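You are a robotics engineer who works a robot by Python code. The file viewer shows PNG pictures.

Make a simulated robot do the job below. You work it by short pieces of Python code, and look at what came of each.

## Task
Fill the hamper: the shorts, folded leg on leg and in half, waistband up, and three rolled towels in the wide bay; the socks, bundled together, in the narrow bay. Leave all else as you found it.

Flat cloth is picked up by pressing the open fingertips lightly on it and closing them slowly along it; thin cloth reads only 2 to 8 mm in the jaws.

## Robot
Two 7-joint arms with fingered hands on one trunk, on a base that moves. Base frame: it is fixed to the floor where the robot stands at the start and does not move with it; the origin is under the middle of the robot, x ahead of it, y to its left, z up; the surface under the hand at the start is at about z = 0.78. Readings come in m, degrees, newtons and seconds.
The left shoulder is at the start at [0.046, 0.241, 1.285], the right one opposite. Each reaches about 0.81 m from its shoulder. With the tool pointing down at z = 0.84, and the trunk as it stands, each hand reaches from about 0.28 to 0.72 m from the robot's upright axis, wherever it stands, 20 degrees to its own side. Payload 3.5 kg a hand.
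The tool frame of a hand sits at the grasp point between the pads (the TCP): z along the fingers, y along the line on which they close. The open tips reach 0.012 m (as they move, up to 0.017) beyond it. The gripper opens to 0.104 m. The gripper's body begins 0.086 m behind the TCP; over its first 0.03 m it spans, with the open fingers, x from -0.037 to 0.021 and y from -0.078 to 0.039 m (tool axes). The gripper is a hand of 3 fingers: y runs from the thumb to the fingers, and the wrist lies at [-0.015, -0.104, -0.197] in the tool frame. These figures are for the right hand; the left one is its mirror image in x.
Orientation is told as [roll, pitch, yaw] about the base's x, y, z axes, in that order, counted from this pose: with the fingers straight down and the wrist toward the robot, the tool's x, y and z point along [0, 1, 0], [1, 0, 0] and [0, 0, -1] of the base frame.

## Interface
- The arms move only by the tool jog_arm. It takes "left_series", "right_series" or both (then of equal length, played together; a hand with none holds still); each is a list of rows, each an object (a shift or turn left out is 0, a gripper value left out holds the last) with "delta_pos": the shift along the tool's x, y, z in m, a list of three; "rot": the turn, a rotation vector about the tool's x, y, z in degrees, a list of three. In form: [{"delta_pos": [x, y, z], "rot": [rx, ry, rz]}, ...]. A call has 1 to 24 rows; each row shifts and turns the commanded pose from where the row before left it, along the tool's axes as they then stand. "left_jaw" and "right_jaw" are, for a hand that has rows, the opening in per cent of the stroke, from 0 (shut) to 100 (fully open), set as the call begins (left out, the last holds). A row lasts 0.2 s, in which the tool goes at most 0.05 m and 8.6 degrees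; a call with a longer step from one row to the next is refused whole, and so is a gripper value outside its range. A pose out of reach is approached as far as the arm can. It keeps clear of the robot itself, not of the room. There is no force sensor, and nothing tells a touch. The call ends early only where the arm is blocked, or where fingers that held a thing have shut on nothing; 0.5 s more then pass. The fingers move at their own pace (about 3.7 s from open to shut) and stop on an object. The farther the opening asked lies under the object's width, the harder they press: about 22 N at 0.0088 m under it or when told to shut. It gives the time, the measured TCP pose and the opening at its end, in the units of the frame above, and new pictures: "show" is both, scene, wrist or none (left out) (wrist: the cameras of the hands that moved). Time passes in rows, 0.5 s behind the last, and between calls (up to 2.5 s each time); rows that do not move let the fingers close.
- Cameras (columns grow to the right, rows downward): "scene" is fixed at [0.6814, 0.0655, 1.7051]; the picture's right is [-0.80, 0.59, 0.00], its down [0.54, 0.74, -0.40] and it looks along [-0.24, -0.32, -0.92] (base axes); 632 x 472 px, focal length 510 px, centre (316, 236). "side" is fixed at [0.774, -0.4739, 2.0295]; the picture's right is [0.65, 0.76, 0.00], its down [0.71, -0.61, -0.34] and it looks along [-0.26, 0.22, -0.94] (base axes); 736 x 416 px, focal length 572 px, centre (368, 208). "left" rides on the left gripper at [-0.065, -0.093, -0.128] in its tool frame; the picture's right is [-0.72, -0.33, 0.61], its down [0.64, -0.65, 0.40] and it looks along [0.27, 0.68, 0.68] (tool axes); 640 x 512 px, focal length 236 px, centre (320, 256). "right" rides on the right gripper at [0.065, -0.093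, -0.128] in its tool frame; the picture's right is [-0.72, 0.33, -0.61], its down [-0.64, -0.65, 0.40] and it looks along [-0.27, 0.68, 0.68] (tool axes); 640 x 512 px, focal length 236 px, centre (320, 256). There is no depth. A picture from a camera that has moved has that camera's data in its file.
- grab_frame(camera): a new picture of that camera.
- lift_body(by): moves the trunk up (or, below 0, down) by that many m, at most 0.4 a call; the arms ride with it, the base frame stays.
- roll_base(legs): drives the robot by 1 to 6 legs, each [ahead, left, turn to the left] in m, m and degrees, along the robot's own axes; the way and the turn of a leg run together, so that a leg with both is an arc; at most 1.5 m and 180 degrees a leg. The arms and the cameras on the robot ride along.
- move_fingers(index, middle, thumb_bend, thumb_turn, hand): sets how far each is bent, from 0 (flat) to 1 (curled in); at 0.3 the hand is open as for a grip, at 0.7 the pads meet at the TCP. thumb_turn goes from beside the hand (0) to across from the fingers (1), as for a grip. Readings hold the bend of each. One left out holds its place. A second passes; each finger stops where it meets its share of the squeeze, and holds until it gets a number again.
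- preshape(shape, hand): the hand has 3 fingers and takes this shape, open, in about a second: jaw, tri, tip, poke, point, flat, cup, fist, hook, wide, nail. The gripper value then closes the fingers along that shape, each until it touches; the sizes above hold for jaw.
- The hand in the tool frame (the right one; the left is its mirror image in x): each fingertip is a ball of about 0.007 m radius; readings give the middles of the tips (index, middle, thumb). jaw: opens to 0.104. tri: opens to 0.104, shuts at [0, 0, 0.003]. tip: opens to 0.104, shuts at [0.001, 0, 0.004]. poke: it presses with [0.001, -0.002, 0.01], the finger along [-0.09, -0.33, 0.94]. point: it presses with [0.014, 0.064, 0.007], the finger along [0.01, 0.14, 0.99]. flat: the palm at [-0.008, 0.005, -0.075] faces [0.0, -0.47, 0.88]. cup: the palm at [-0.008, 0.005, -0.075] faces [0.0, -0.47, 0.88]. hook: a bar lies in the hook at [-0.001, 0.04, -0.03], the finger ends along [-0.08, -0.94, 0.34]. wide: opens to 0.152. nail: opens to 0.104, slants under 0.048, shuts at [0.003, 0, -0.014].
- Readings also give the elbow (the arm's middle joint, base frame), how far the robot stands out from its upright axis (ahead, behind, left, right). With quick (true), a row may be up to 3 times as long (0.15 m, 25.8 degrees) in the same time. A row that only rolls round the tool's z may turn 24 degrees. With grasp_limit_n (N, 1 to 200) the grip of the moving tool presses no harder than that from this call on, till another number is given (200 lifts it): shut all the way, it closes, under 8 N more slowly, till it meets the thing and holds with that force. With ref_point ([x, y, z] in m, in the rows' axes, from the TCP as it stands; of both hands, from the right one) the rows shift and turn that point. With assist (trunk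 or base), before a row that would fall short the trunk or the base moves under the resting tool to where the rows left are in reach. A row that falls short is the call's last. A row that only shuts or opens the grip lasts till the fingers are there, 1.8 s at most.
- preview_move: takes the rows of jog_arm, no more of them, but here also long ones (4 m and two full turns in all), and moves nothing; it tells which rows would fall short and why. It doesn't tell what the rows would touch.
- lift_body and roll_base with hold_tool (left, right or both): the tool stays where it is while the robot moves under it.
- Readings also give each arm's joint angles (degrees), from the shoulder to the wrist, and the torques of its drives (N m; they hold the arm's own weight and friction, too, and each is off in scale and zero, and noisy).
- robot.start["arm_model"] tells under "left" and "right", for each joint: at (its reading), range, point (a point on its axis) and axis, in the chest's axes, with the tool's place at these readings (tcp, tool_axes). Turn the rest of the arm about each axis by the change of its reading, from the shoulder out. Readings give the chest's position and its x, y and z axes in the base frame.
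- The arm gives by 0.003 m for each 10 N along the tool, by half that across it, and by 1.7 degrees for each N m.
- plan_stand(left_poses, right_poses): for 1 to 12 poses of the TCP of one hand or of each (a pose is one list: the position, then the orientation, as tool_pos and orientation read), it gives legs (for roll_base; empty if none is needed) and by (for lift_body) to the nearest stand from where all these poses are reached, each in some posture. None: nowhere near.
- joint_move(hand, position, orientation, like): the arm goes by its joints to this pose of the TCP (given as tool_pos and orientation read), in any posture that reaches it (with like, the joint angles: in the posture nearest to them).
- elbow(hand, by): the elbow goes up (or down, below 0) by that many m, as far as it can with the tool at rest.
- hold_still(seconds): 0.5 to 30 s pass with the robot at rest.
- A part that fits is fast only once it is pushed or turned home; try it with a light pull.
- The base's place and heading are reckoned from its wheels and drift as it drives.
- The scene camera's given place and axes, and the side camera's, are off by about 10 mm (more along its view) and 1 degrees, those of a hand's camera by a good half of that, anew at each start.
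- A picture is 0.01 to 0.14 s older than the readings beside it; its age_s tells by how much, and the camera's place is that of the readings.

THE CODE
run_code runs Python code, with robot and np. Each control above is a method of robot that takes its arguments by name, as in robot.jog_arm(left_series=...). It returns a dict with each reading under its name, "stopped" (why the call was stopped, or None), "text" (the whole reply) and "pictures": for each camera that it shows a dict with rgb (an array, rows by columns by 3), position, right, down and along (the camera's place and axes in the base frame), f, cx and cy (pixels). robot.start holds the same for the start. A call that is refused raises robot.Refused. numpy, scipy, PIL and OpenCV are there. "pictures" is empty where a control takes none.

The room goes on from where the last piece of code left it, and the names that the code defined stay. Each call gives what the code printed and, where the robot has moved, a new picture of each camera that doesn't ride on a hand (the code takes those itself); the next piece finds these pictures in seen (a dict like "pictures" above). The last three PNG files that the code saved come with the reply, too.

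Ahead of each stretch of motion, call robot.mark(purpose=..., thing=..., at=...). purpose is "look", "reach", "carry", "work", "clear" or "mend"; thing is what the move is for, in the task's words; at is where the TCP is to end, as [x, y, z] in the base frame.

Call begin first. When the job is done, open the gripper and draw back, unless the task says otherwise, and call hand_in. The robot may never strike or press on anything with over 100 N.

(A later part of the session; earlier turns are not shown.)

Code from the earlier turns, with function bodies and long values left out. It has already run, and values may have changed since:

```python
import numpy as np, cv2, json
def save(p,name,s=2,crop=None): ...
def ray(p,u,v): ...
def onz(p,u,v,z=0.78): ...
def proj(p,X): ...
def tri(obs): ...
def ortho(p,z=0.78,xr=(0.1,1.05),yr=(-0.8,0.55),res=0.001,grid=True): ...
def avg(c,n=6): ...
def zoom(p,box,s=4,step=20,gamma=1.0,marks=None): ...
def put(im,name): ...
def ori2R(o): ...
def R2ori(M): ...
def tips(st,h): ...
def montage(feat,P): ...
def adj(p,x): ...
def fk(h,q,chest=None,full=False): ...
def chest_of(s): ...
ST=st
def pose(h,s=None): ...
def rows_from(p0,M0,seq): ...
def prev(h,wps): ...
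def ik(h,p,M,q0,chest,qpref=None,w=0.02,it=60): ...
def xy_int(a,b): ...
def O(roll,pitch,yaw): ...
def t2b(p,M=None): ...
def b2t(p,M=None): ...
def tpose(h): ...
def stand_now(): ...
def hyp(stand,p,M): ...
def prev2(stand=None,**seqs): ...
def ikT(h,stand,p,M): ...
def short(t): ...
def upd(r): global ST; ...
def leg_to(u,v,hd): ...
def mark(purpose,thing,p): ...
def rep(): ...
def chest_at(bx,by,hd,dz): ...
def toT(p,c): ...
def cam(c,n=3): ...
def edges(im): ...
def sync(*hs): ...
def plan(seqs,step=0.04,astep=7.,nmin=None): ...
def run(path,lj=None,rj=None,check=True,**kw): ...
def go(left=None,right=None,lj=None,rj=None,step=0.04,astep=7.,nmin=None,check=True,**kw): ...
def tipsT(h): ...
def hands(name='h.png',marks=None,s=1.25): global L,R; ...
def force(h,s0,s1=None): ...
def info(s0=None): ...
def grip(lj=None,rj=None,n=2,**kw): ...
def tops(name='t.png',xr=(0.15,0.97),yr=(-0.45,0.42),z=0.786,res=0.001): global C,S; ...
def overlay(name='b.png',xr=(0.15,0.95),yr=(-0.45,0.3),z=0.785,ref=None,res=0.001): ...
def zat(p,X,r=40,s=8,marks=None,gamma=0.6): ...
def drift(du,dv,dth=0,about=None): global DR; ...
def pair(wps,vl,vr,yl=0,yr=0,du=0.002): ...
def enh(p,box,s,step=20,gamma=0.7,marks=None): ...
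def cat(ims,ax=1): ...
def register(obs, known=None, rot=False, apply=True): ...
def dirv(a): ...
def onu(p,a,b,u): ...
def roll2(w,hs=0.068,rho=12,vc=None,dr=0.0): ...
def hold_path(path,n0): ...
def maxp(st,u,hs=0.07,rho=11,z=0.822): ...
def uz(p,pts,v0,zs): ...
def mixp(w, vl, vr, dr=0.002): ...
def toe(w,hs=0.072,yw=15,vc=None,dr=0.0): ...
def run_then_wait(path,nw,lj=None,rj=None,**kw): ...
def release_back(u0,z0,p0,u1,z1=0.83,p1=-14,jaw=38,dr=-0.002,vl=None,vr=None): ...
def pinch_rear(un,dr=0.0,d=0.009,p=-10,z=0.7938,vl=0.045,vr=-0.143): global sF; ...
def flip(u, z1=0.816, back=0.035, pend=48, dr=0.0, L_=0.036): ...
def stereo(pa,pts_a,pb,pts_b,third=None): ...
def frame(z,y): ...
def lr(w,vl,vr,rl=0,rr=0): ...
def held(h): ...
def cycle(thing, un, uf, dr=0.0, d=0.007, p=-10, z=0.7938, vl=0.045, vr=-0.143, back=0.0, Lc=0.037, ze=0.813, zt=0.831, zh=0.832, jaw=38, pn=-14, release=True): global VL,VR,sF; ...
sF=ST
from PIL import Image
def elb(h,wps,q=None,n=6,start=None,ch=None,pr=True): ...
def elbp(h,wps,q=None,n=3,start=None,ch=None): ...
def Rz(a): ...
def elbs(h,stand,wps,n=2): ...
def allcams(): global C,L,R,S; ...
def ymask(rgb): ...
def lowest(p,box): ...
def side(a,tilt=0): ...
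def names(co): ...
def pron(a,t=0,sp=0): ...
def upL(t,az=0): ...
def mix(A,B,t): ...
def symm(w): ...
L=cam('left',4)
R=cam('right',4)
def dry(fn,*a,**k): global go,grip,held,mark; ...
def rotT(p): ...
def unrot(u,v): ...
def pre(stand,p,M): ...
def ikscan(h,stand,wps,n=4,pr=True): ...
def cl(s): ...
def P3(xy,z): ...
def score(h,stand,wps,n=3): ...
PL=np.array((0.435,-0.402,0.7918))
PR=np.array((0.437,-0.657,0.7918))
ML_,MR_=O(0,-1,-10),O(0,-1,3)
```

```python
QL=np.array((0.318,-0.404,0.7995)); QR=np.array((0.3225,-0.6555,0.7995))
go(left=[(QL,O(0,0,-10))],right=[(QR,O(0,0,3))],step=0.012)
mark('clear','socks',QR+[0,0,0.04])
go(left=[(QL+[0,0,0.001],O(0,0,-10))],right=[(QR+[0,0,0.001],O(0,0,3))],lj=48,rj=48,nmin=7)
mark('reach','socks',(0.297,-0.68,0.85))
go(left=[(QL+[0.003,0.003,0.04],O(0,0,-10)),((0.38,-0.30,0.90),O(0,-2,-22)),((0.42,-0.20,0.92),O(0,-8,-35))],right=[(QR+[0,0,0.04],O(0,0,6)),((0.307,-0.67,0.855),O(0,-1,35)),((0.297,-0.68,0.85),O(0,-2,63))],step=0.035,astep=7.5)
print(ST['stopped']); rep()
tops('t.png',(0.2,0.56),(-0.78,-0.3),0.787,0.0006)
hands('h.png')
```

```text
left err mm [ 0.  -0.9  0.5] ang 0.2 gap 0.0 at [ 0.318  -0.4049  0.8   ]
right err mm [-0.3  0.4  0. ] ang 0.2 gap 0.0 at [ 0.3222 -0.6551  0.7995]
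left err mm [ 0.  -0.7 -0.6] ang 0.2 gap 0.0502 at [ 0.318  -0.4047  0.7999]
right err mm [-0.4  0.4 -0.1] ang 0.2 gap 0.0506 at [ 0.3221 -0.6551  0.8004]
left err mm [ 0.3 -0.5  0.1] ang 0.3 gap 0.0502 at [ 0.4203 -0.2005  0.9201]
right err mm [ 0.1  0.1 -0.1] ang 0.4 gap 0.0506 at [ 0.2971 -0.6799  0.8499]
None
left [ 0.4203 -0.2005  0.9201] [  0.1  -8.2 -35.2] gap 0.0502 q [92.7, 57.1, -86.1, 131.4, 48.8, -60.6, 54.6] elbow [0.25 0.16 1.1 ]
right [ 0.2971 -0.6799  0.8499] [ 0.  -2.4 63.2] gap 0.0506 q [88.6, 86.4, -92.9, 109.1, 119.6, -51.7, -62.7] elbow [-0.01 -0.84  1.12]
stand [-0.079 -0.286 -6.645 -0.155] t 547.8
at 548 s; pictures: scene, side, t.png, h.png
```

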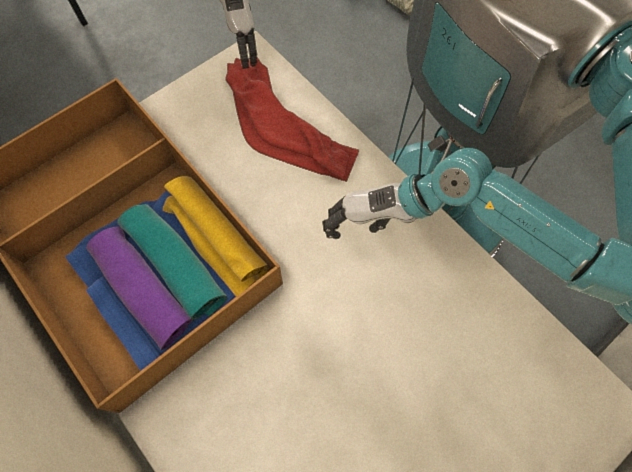

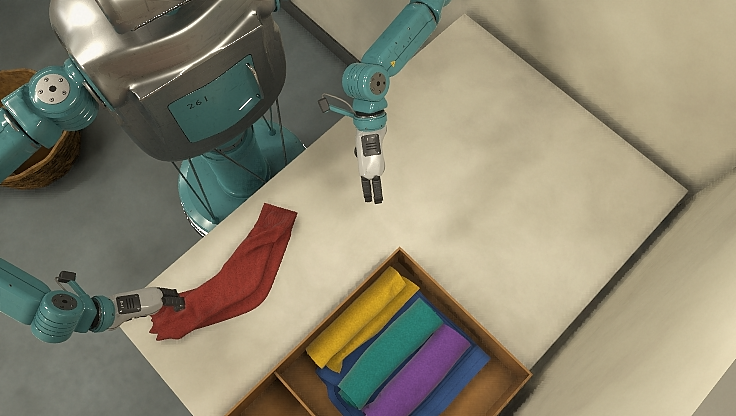

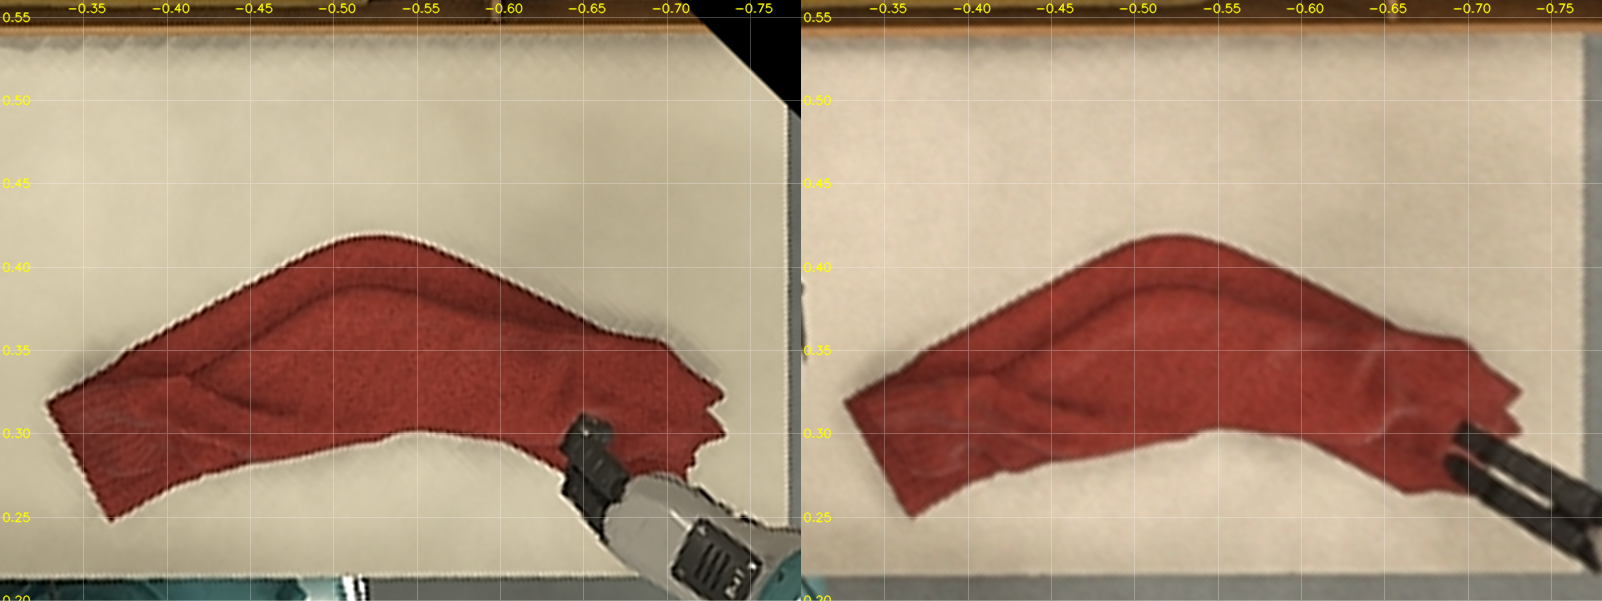

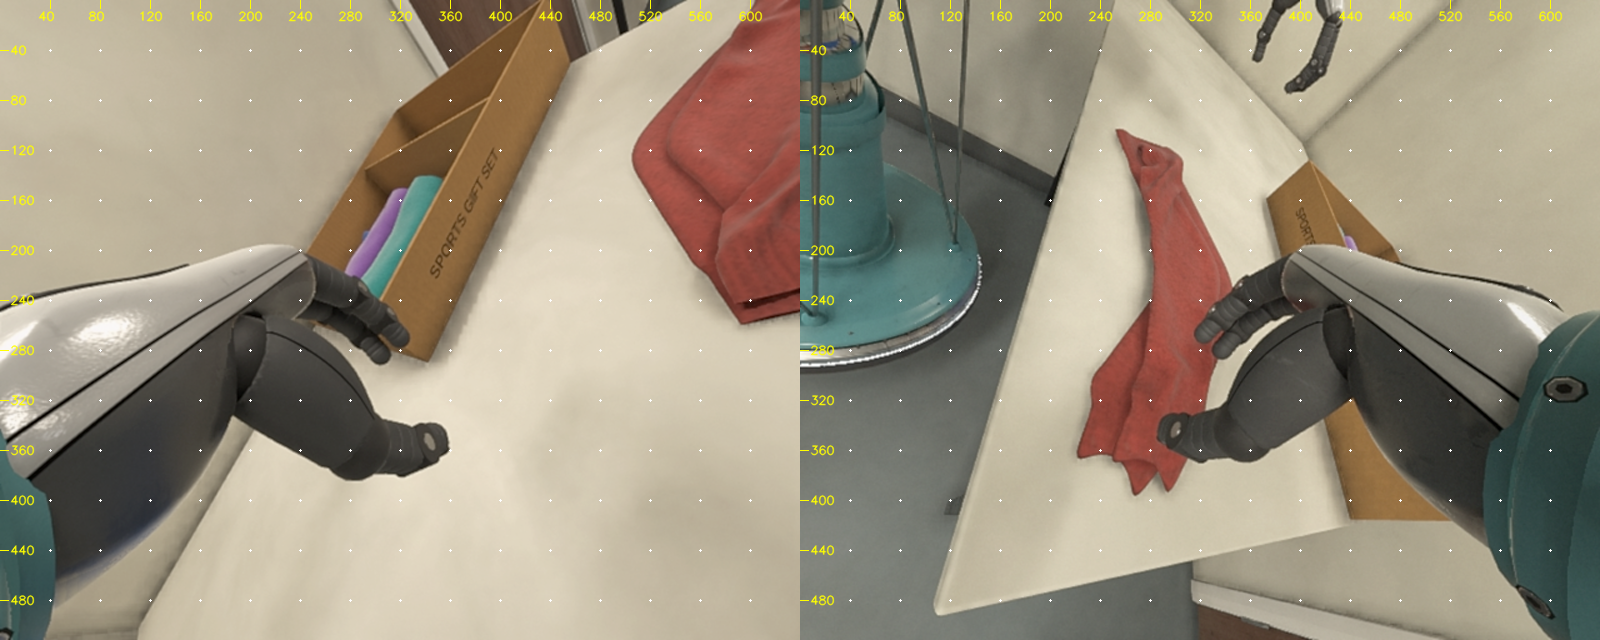

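```python
def loc(o,yaw,a,z,p,y=None,b=0.0):
    d=Rz(yaw)@np.array([a,b,0.]); return (np.array([o[0]+d[0],o[1]+d[1],z]),O(0,p,yaw if y is None else y))
o1=np.array([0.309,-0.681]); Y=73
mark('reach','socks',P3(o1,0.7925))
go(right=[loc(o1,Y,0,0.812,-2),loc(o1,Y,0,0.7925,-2)],rj=40,step=[0.02,0.009])
grip(rj=0,n=1); print(held('right')); info(sF)
R=cam('right',2); Ra=R
mark('work','socks',loc(o1,Y,0.072,0.809,45)[0])
go(right=[loc(o1,Y,0.002,0.812,3),loc(o1,Y,0.012,0.826,15)],step=0.012,astep=8)
R=cam('right',2); Rb=R
Image.fromarray(cat([enh(Ra,(160,160,440,440),2.8,step=40,gamma=0.7),enh(Rb,(160,160,440,440),2.8,step=40,gamma=0.7)])).save('ya.png')
print(held('right'))
```

```text
right err mm [-0.5  0.8  2.3] ang 0.2 gap 0.0398 at [ 0.3085 -0.6802  0.7948]
gaps 0.0502 0.0 dt 2.4 z 0.9203 0.7953
0.015200000000000002
left tips [[-0.006, 0.0319, 0.0044], [0.0105, 0.0318, 0.004], [-0.0004, -0.0337, 0.0031]] bend [0.51, 0.51, 0.51, 1.0] tipz [0.9134 0.9139 0.9055] F [-1.6  1.5  1.4]
right tips [[0.0067, 0.0035, 0.0038], [-0.0106, 0.0041, 0.004], [0.0002, -0.0114, 0.0043]] bend [0.7, 0.71, 0.7, 1.0] tipz [0.7846 0.7845 0.7836] F [ 0.9 -2.4  8.3]
right err mm [-0.6 -0.4 -0.5] ang 0.2 gap 0.0 at [ 0.3119 -0.6699  0.8255]
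0.0123
at 554 s; pictures: scene, side, ya.png
```

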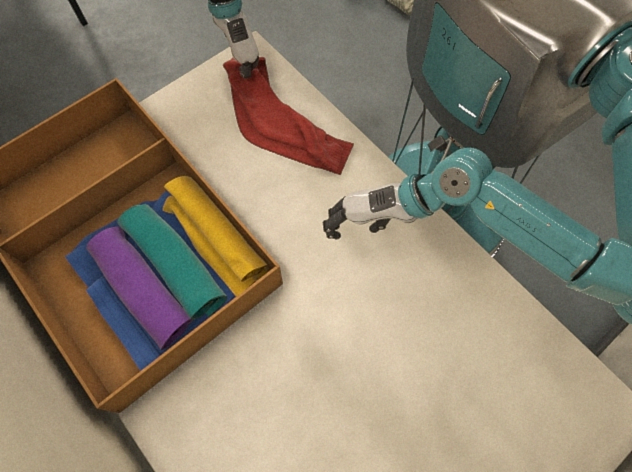

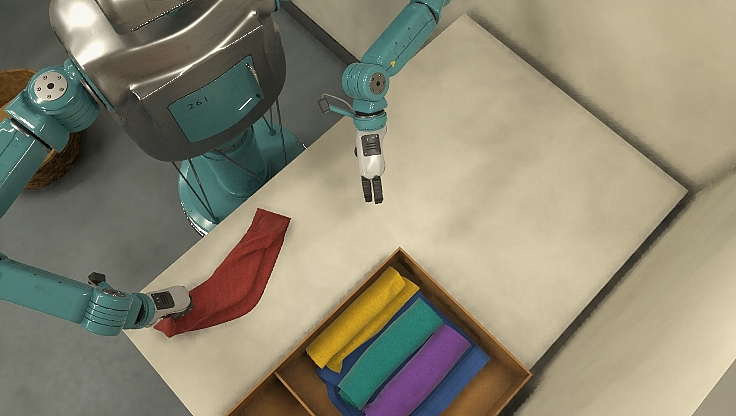

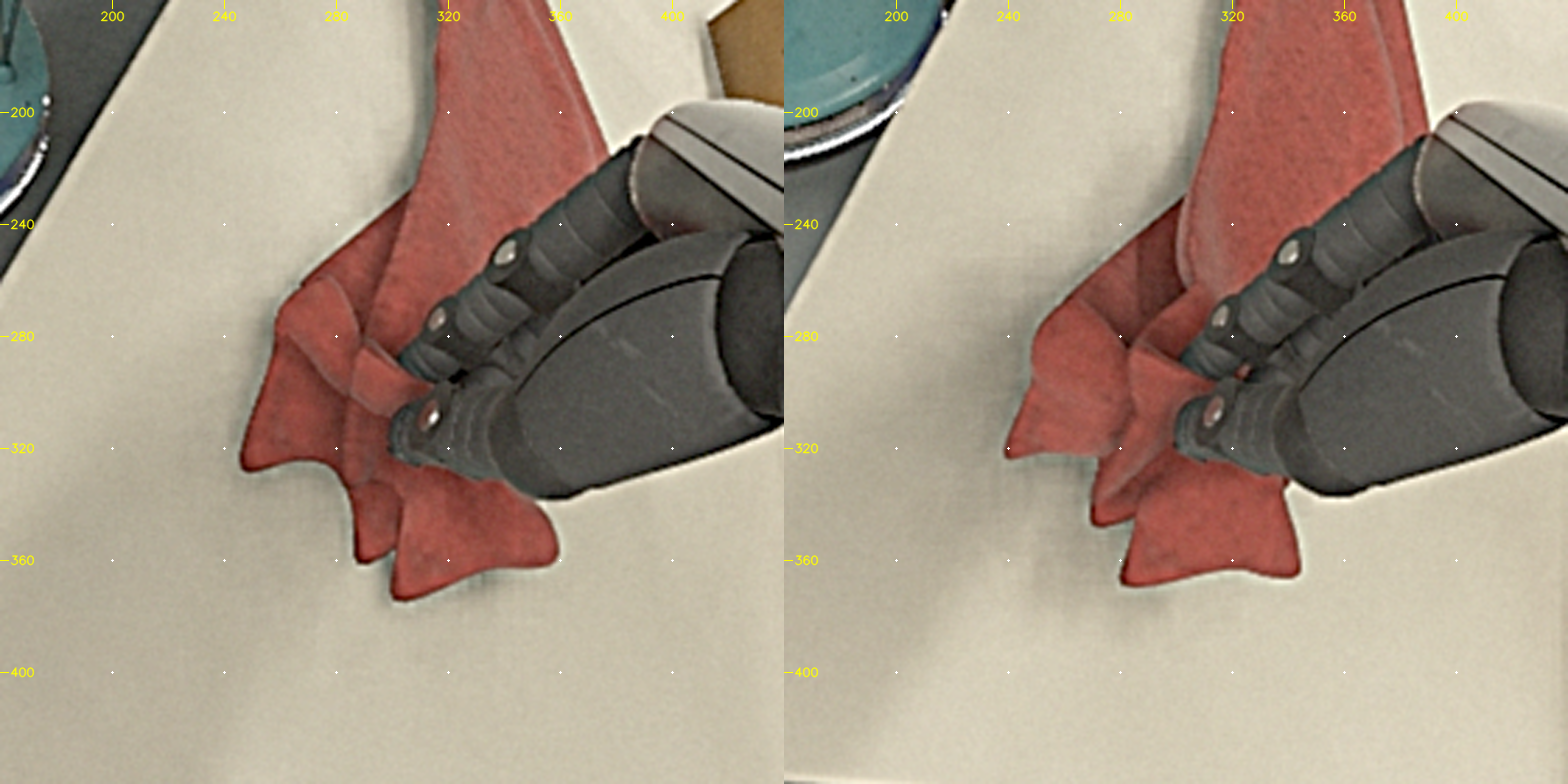

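```python
go(right=[loc(o1,Y,0.042,0.828,30),loc(o1,Y,0.067,0.82,41),loc(o1,Y,0.079,0.808,44)],step=0.012,astep=8)
info(sF); Ra=cam('right',2)
mark('clear','socks',loc(o1,Y,0.04,0.835,-10)[0])
go(right=[loc(o1,Y,0.082,0.817,41),loc(o1,Y,0.09,0.832,31),loc(o1,Y,0.078,0.843,14),loc(o1,Y,0.042,0.835,-10)],rj=40,step=[0.0035,0.009,0.02,0.03],astep=8)
print(ST['stopped']); rep()
tops('t.png',(0.2,0.5),(-0.76,-0.32),0.79,0.00055)
R=cam('right',3); L=cam('left',3)
Image.fromarray(cat([enh(Ra,(160,160,440,440),2.8,step=40,gamma=0.7),enh(R,(160,160,440,440),2.8,step=20,gamma=0.7)])).save('ya.png')
```

```text
right err mm [-0.9  0.2 -0.7] ang 0.3 gap 0.0 at [ 0.3311 -0.6052  0.8073]
left tips [[-0.006, 0.0319, 0.0044], [0.0105, 0.0318, 0.004], [-0.0004, -0.0337, 0.0031]] bend [0.51, 0.51, 0.51, 1.0] tipz [0.9134 0.9139 0.9055] F [-1.5  1.6  1.7]
right tips [[0.0078, 0.0037, 0.0051], [-0.0097, 0.0033, 0.0042], [-0.0002, -0.0081, 0.0043]] bend [0.7, 0.71, 0.7, 1.0] tipz [0.794  0.795  0.8029] F [ 1.2 -0.7 -0.9]
right err mm [-0.3  0.  -0.5] ang 0.3 gap 0.0425 at [ 0.321  -0.6408  0.8345]
None
left [ 0.4202 -0.2     0.9201] [  0.1  -8.1 -35. ] gap 0.0502 q [92.6, 57.1, -86.1, 131.4, 48.8, -60.8, 54.8] elbow [0.25 0.16 1.1 ]
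right [ 0.321  -0.6408  0.8345] [  0.1 -10.3  73. ] gap 0.0425 q [84.4, 77.9, -92.7, 101.3, 132.0, -52.2, -79.4] elbow [ 0.04 -0.83  1.1 ]
stand [-0.079 -0.286 -6.645 -0.155] t 560.8
at 561 s; pictures: scene, side, t.png, ya.png
```

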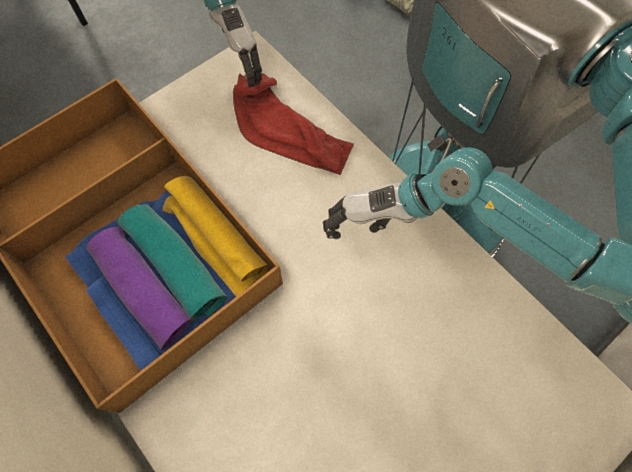

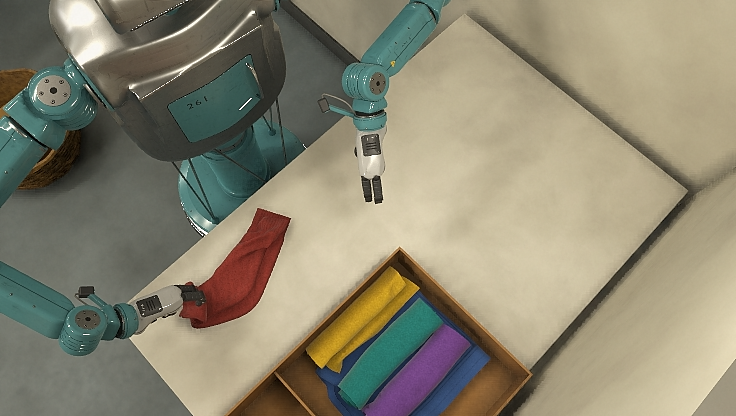

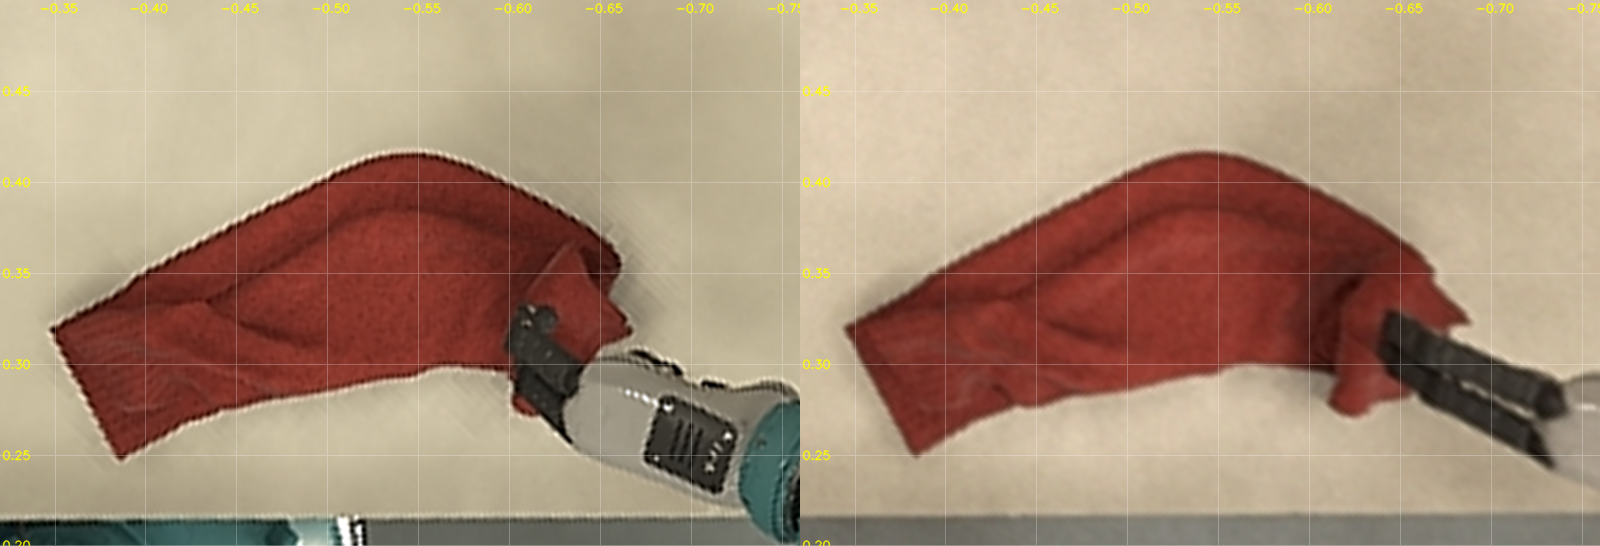

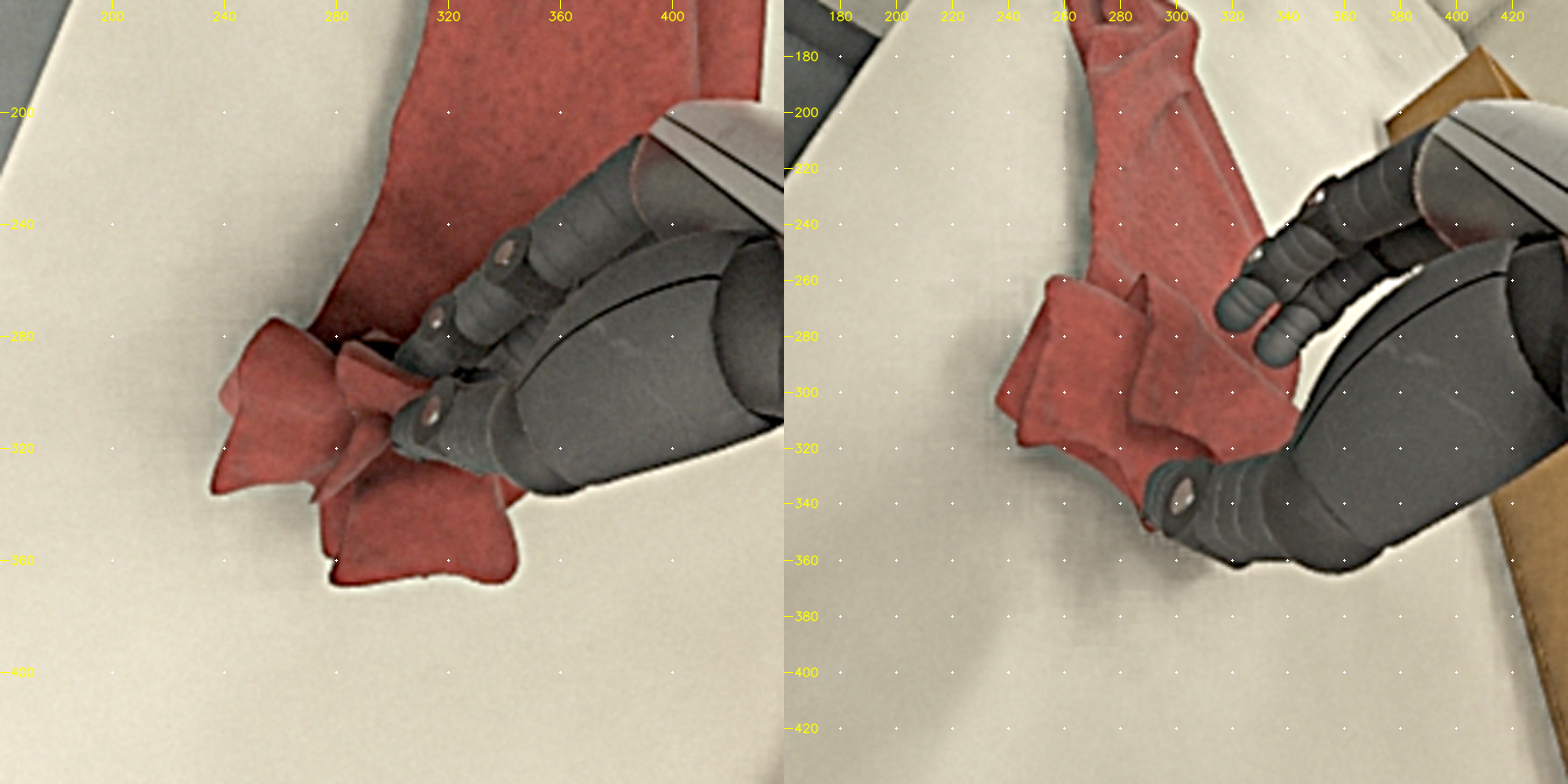

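```python
def flip(rear,Y0,W,Y1=None,d=0.004,p=-10,z=0.794,zt=0.83,ze=0.812,Lc=0.026,jaw=40,nxt=None,release=True,side=0.0,pn=-13,zh=0.838):
    Y1=Y0 if Y1 is None else Y1; Ym=(Y0+Y1)/2
    mark('reach','socks',loc(rear,Y0,d,z,p)[0])
    go(right=[loc(rear,Y0,d,z+0.022,p-1),loc(rear,Y0,d,z,p)],rj=jaw,step=[0.02,0.009])
    grip(rj=0,n=1); hd=held('right'); print('held',hd)
    global Ra,Rb
    Ra=cam('right',2)
    if hd<0.0095: print('NOT HELD'); return
    D=W+Lc-d
    o=loc(rear,Y0,d,0,0)[0][:2]
    f=lambda t,zz,pp: loc(o,Ym,D*t,zz,pp,y=Y0+(Y1-Y0)*t,b=side*t)
    mark('work','socks',f(1,ze,46)[0])
    go(right=[f(0.015,z+0.018,-5),f(0.09,zt-0.006,10),f(0.46,zt,28),f(0.78,zt-0.005,42),f(1,ze,46)],step=0.012,astep=8)
    print('held',held('right')); Rb=cam('right',2)
    if release:
        e=f(1,ze,46)[0][:2]
        mark('clear','socks',loc(e,Y1,-0.036,zh,pn)[0])
        go(right=[loc(e,Y1,0.003,ze+0.009,43),loc(e,Y1,0.012,ze+0.024,32),loc(e,Y1,0.0,ze+0.034,14),loc(e,Y1,-0.04,zh,pn)],rj=jaw,step=[0.0035,0.009,0.02,0.03],astep=8)
    print(ST['stopped']); rep()
    tops('t.png',(0.2,0.5),(-0.74,-0.30),0.795,0.00055)
    Rc=cam('right',3); Lc_=cam('left',3)
    Image.fromarray(cat([enh(x,(180,180,420,420),2.2,step=40,gamma=0.7) for x in (Ra,Rb,Rc)])).save('ya.png')
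flip(np.array([0.310,-0.650]),73,0.049,Y1=76)
```

```text
right err mm [-0.1  0.4  3.4] ang 0.6 gap 0.0431 at [ 0.3111 -0.6458  0.7974]
gaps 0.0502 0.0034 dt 3.4 z 0.9206 0.7983
held 0.01745
right err mm [-0.2  0.8 -0.1] ang 0.2 gap 0.0 at [ 0.3299 -0.5769  0.8119]
held 0.008749999999999999
right err mm [-0.3  0.  -0.8] ang 0.2 gap 0.0424 at [ 0.3202 -0.6166  0.8372]
None
left [ 0.42   -0.2001  0.9202] [  0.1  -8.1 -35. ] gap 0.0502 q [92.7, 57.1, -86.0, 131.4, 48.9, -60.9, 54.8] elbow [0.25 0.16 1.1 ]
right [ 0.3202 -0.6166  0.8372] [ -0.2 -13.1  76.2] gap 0.0424 q [80.1, 76.4, -88.1, 102.6, 133.2, -52.4, -81.0] elbow [ 0.04 -0.83  1.09]
stand [-0.079 -0.286 -6.645 -0.155] t 571.2
at 571 s; pictures: scene, side, t.png, ya.png
```

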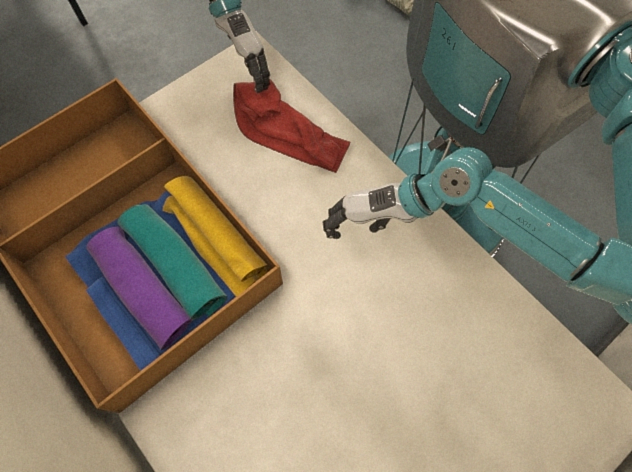

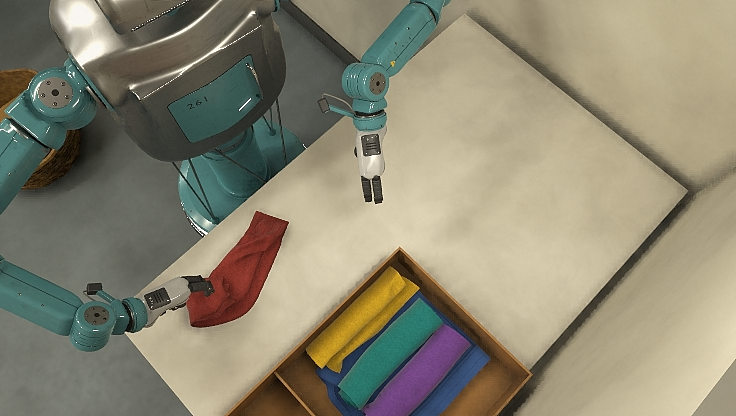

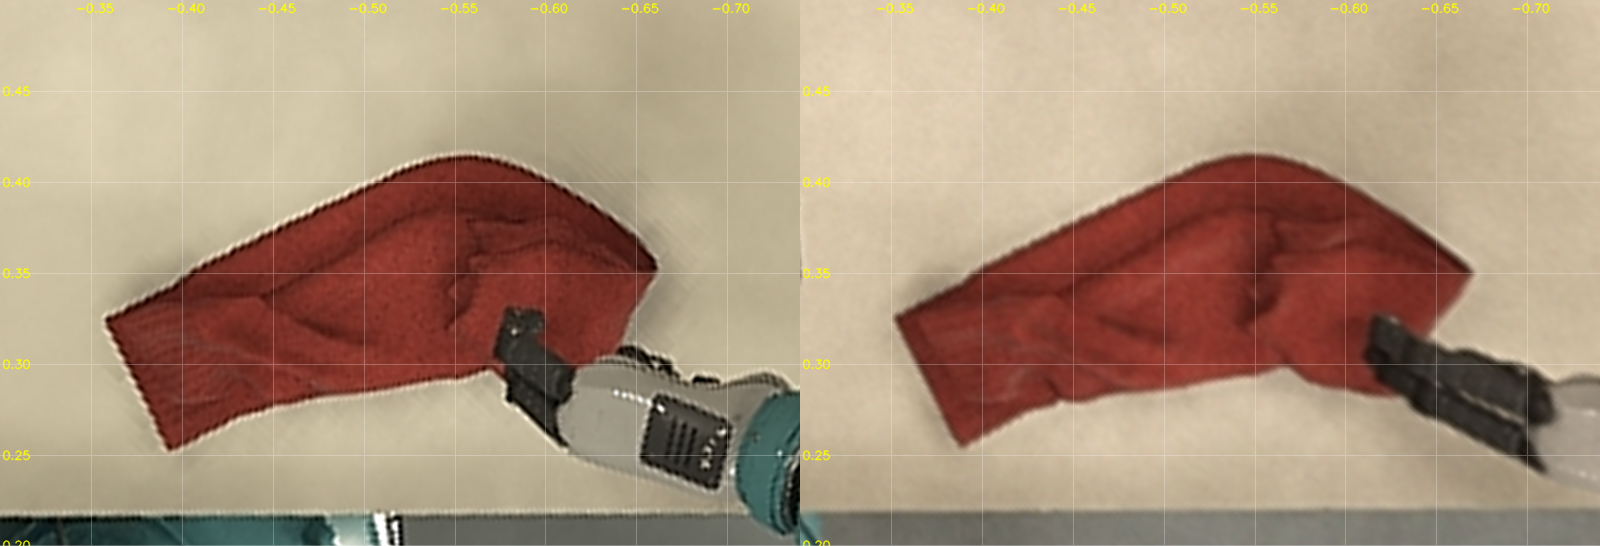

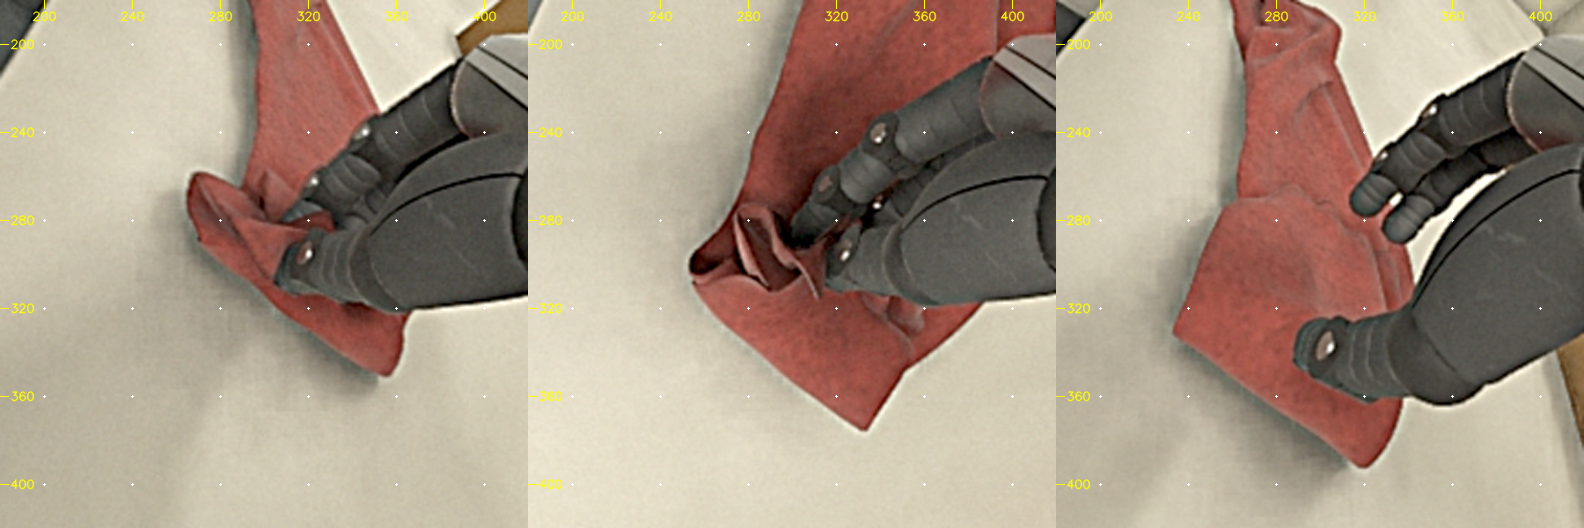

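```python
R=cam('right',4); L=cam('left',4); S=cam('side',4); C=cam('scene',4)
for z in (0.785,0.79):
    print(z,[np.round(onz(R,*p,z)[:2],4) for p in [(233,331),(260,349),(290,371),(320,393),(257,273),(290,264)]])
print(tri([(R,320,393),(S,191,326)]),tri([(R,320,393),(C,234,84)]))
Image.fromarray(cat([enh(R,(200,230,380,410),4.5,step=20,gamma=0.6),enh(C,(220,60,320,160),8.1,step=10,gamma=0.7)])).save('ya.png')
Image.fromarray(enh(L,(460,0,640,200),4,step=20,gamma=0.7)).save('yb.png')
```

```text
0.785 [array([ 0.2855, -0.634 ]), array([ 0.3096, -0.6396]), array([ 0.3391, -0.6478]), array([ 0.3711, -0.6568]), array([ 0.2916, -0.5731]), array([ 0.3257, -0.5383])]
0.79 [array([ 0.2836, -0.6367]), array([ 0.307 , -0.6422]), array([ 0.3355, -0.6502]), array([ 0.3665, -0.6589]), array([ 0.2895, -0.5777]), array([ 0.3225, -0.544 ])]
(array([ 0.35574615, -0.66220673,  0.80122134]), [0.0014, 0.0014]) (array([ 0.35478987, -0.66372395,  0.80243279]), [0.0004, 0.0004])
at 571 s; pictures: ya.png, yb.png
```

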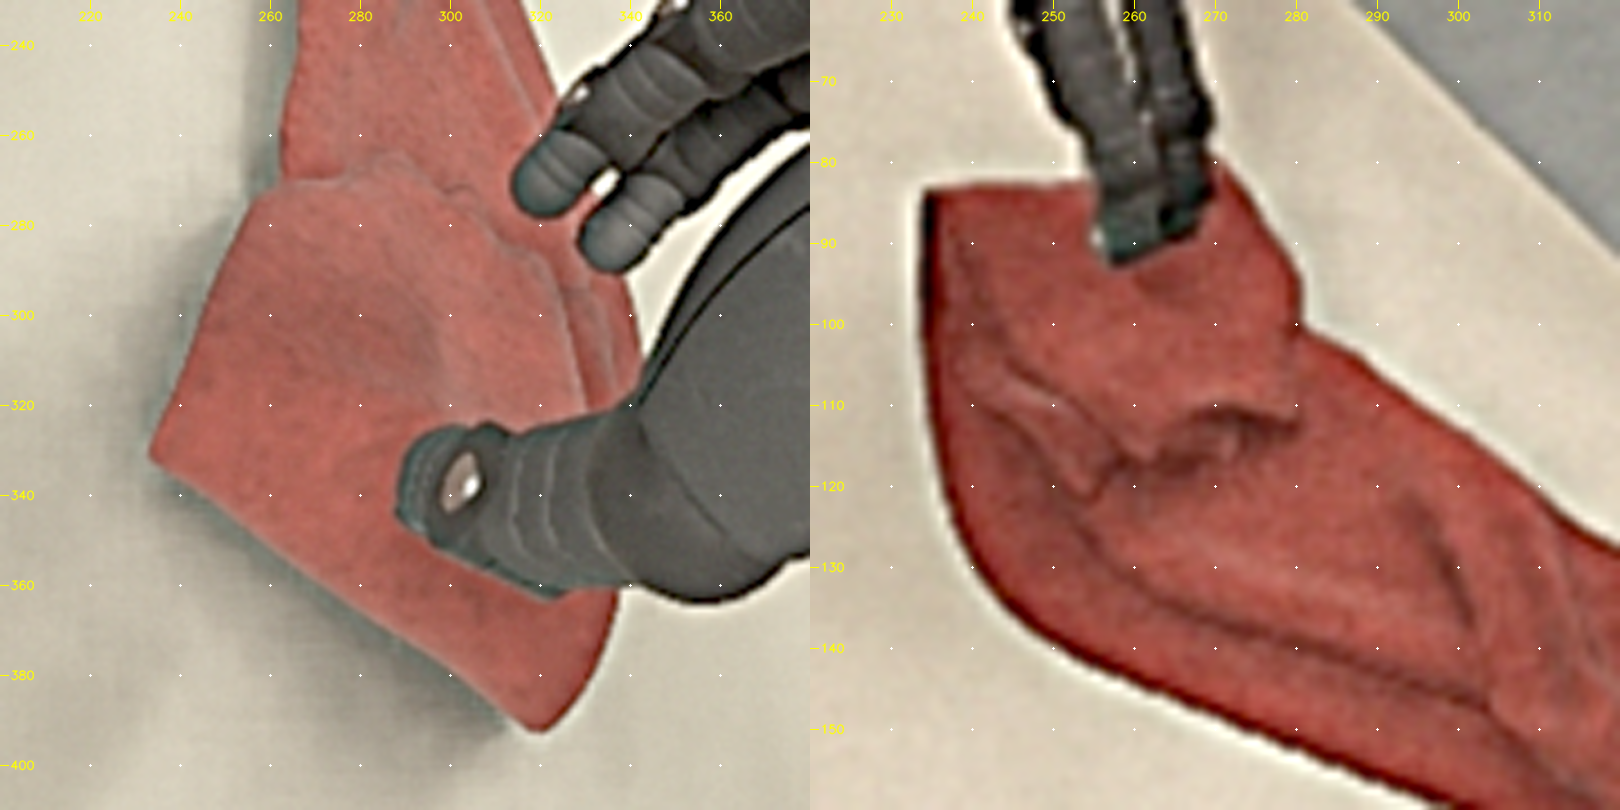

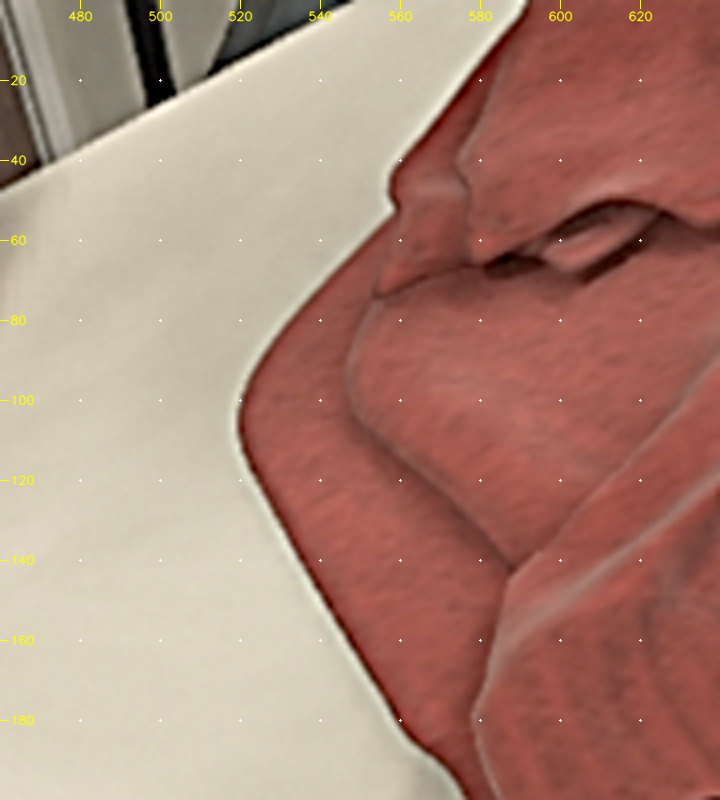

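```python
flip(np.array([0.319,-0.649]),70,0.05,Y1=80,d=0.014,p=-12,z=0.7935,zt=0.829,ze=0.812,Lc=0.026,jaw=38)
```

```text
right err mm [-0.1 -0.7  3.8] ang 0.4 gap 0.0407 at [ 0.3237 -0.6366  0.7973]
gaps 0.0502 0.003 dt 2.4 z 0.9204 0.7966
held 0.0191
right err mm [-0.2  0.1 -0.4] ang 0.3 gap 0.0 at [ 0.3397 -0.5759  0.8116]
held 0.01755
right err mm [-0.4  0.2 -0.4] ang 0.2 gap 0.0409 at [ 0.3325 -0.6151  0.8376]
None
left [ 0.4199 -0.2002  0.9203] [  0.2  -8.1 -35. ] gap 0.0502 q [92.8, 57.1, -86.0, 131.5, 48.9, -60.9, 54.8] elbow [0.25 0.16 1.1 ]
right [ 0.3325 -0.6151  0.8376] [  0.  -12.9  79.9] gap 0.0409 q [79.0, 72.5, -85.0, 97.9, 132.8, -57.4, -82.5] elbow [ 0.06 -0.83  1.08]
stand [-0.079 -0.286 -6.645 -0.156] t 580.0
at 580 s; pictures: scene, side, t.png, ya.png
```

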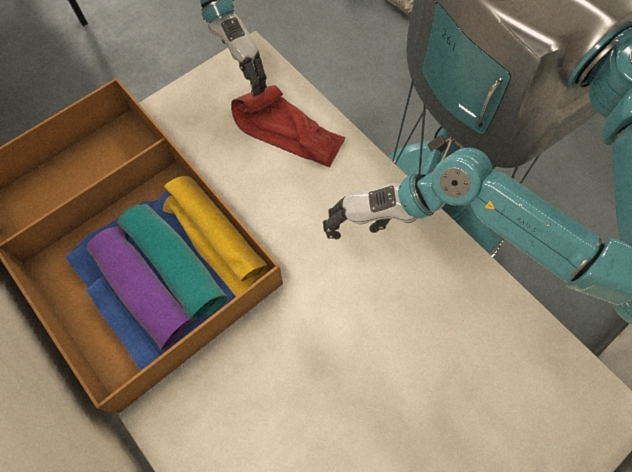

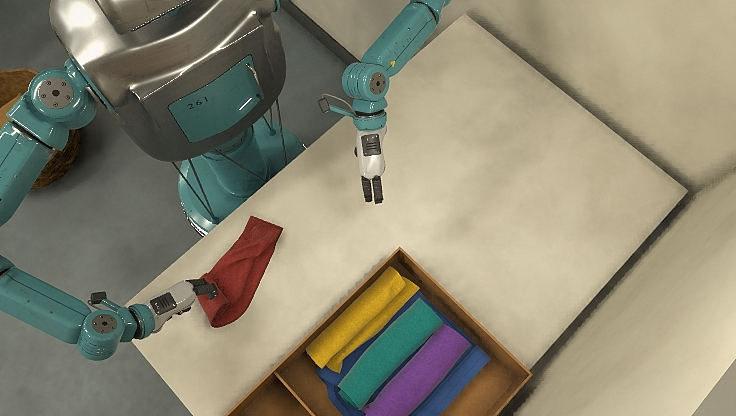

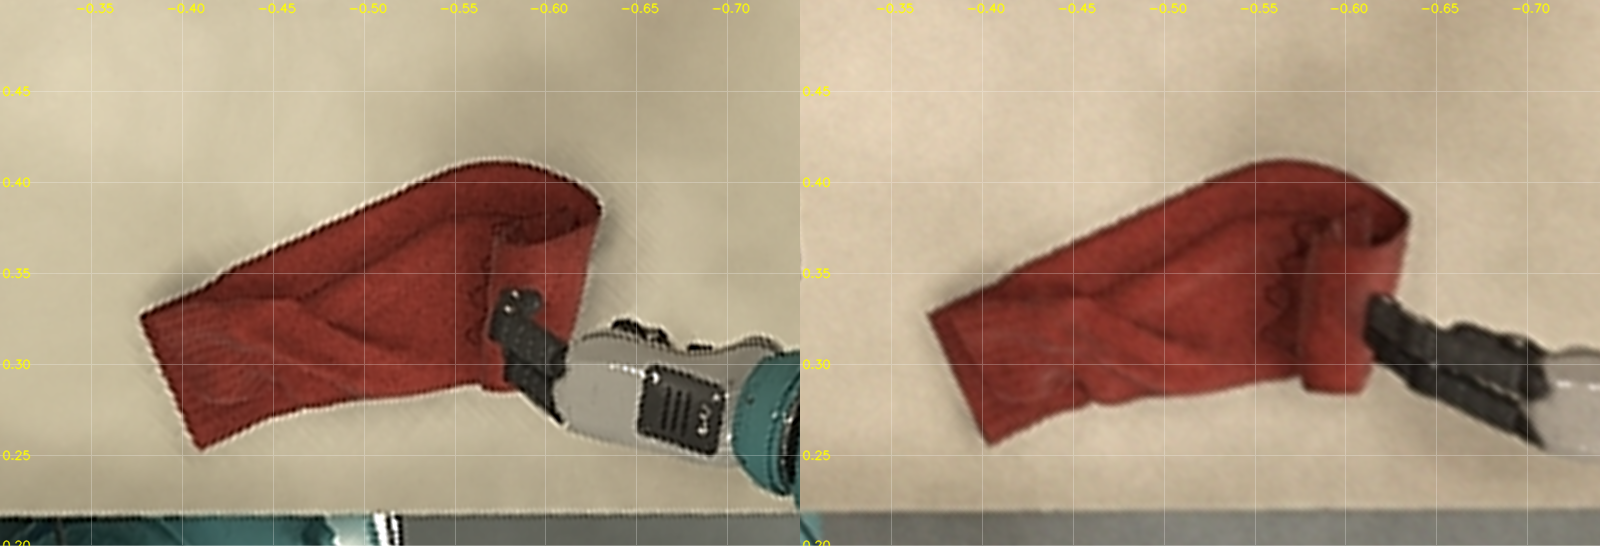

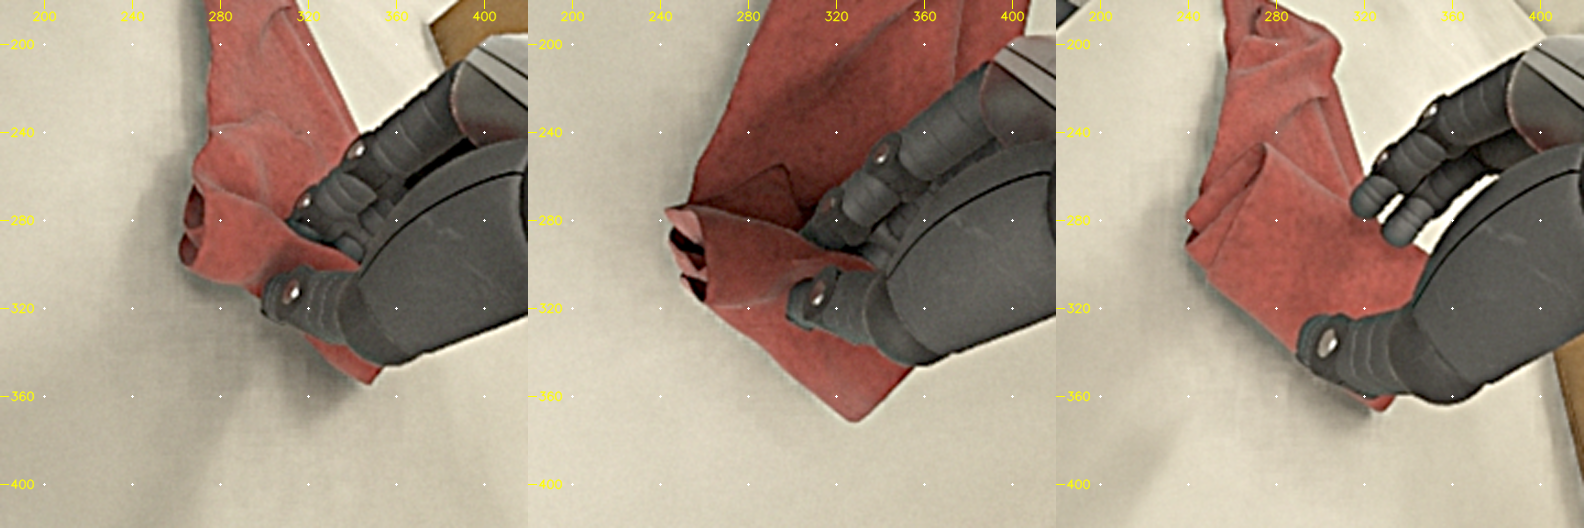

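```python
print([np.round(onz(cam('right',1),*p,0.795)[:2],4) for p in [(241,293),(290,338),(326,367)]])
flip(np.array([0.334,-0.620]),80,0.049,Y1=99,d=0.012,p=-15,z=0.7945,zt=0.834,ze=0.815,Lc=0.027,jaw=40,pn=-17,zh=0.843)
```

```text
[array([ 0.2913, -0.6097]), array([ 0.3422, -0.6257]), array([ 0.3827, -0.6351])]
right err mm [0.4 0.  4.4] ang 0.5 gap 0.043 at [ 0.3365 -0.6081  0.7989]
gaps 0.0502 0.013 dt 3.2 z 0.9204 0.7982
held 0.023999999999999997
right err mm [-0.8 -0.1 -0.3] ang 0.2 gap 0.0116 at [ 0.3358 -0.5443  0.8147]
held 0.02345
right err mm [-0.3  0.1 -0.2] ang 0.3 gap 0.0416 at [ 0.3426 -0.5836  0.8428]
None
left [ 0.4199 -0.2001  0.9203] [  0.1  -8.1 -35. ] gap 0.0502 q [92.7, 57.0, -86.1, 131.4, 48.9, -60.9, 54.8] elbow [0.25 0.16 1.1 ]
right [ 0.3426 -0.5836  0.8428] [ -0.3 -17.   99. ] gap 0.0416 q [81.0, 60.4, -84.8, 85.8, 136.8, -73.5, -95.0] elbow [ 0.12 -0.8   1.07]
stand [-0.079 -0.286 -6.645 -0.155] t 590.5
at 591 s; pictures: scene, side, t.png, ya.png
```

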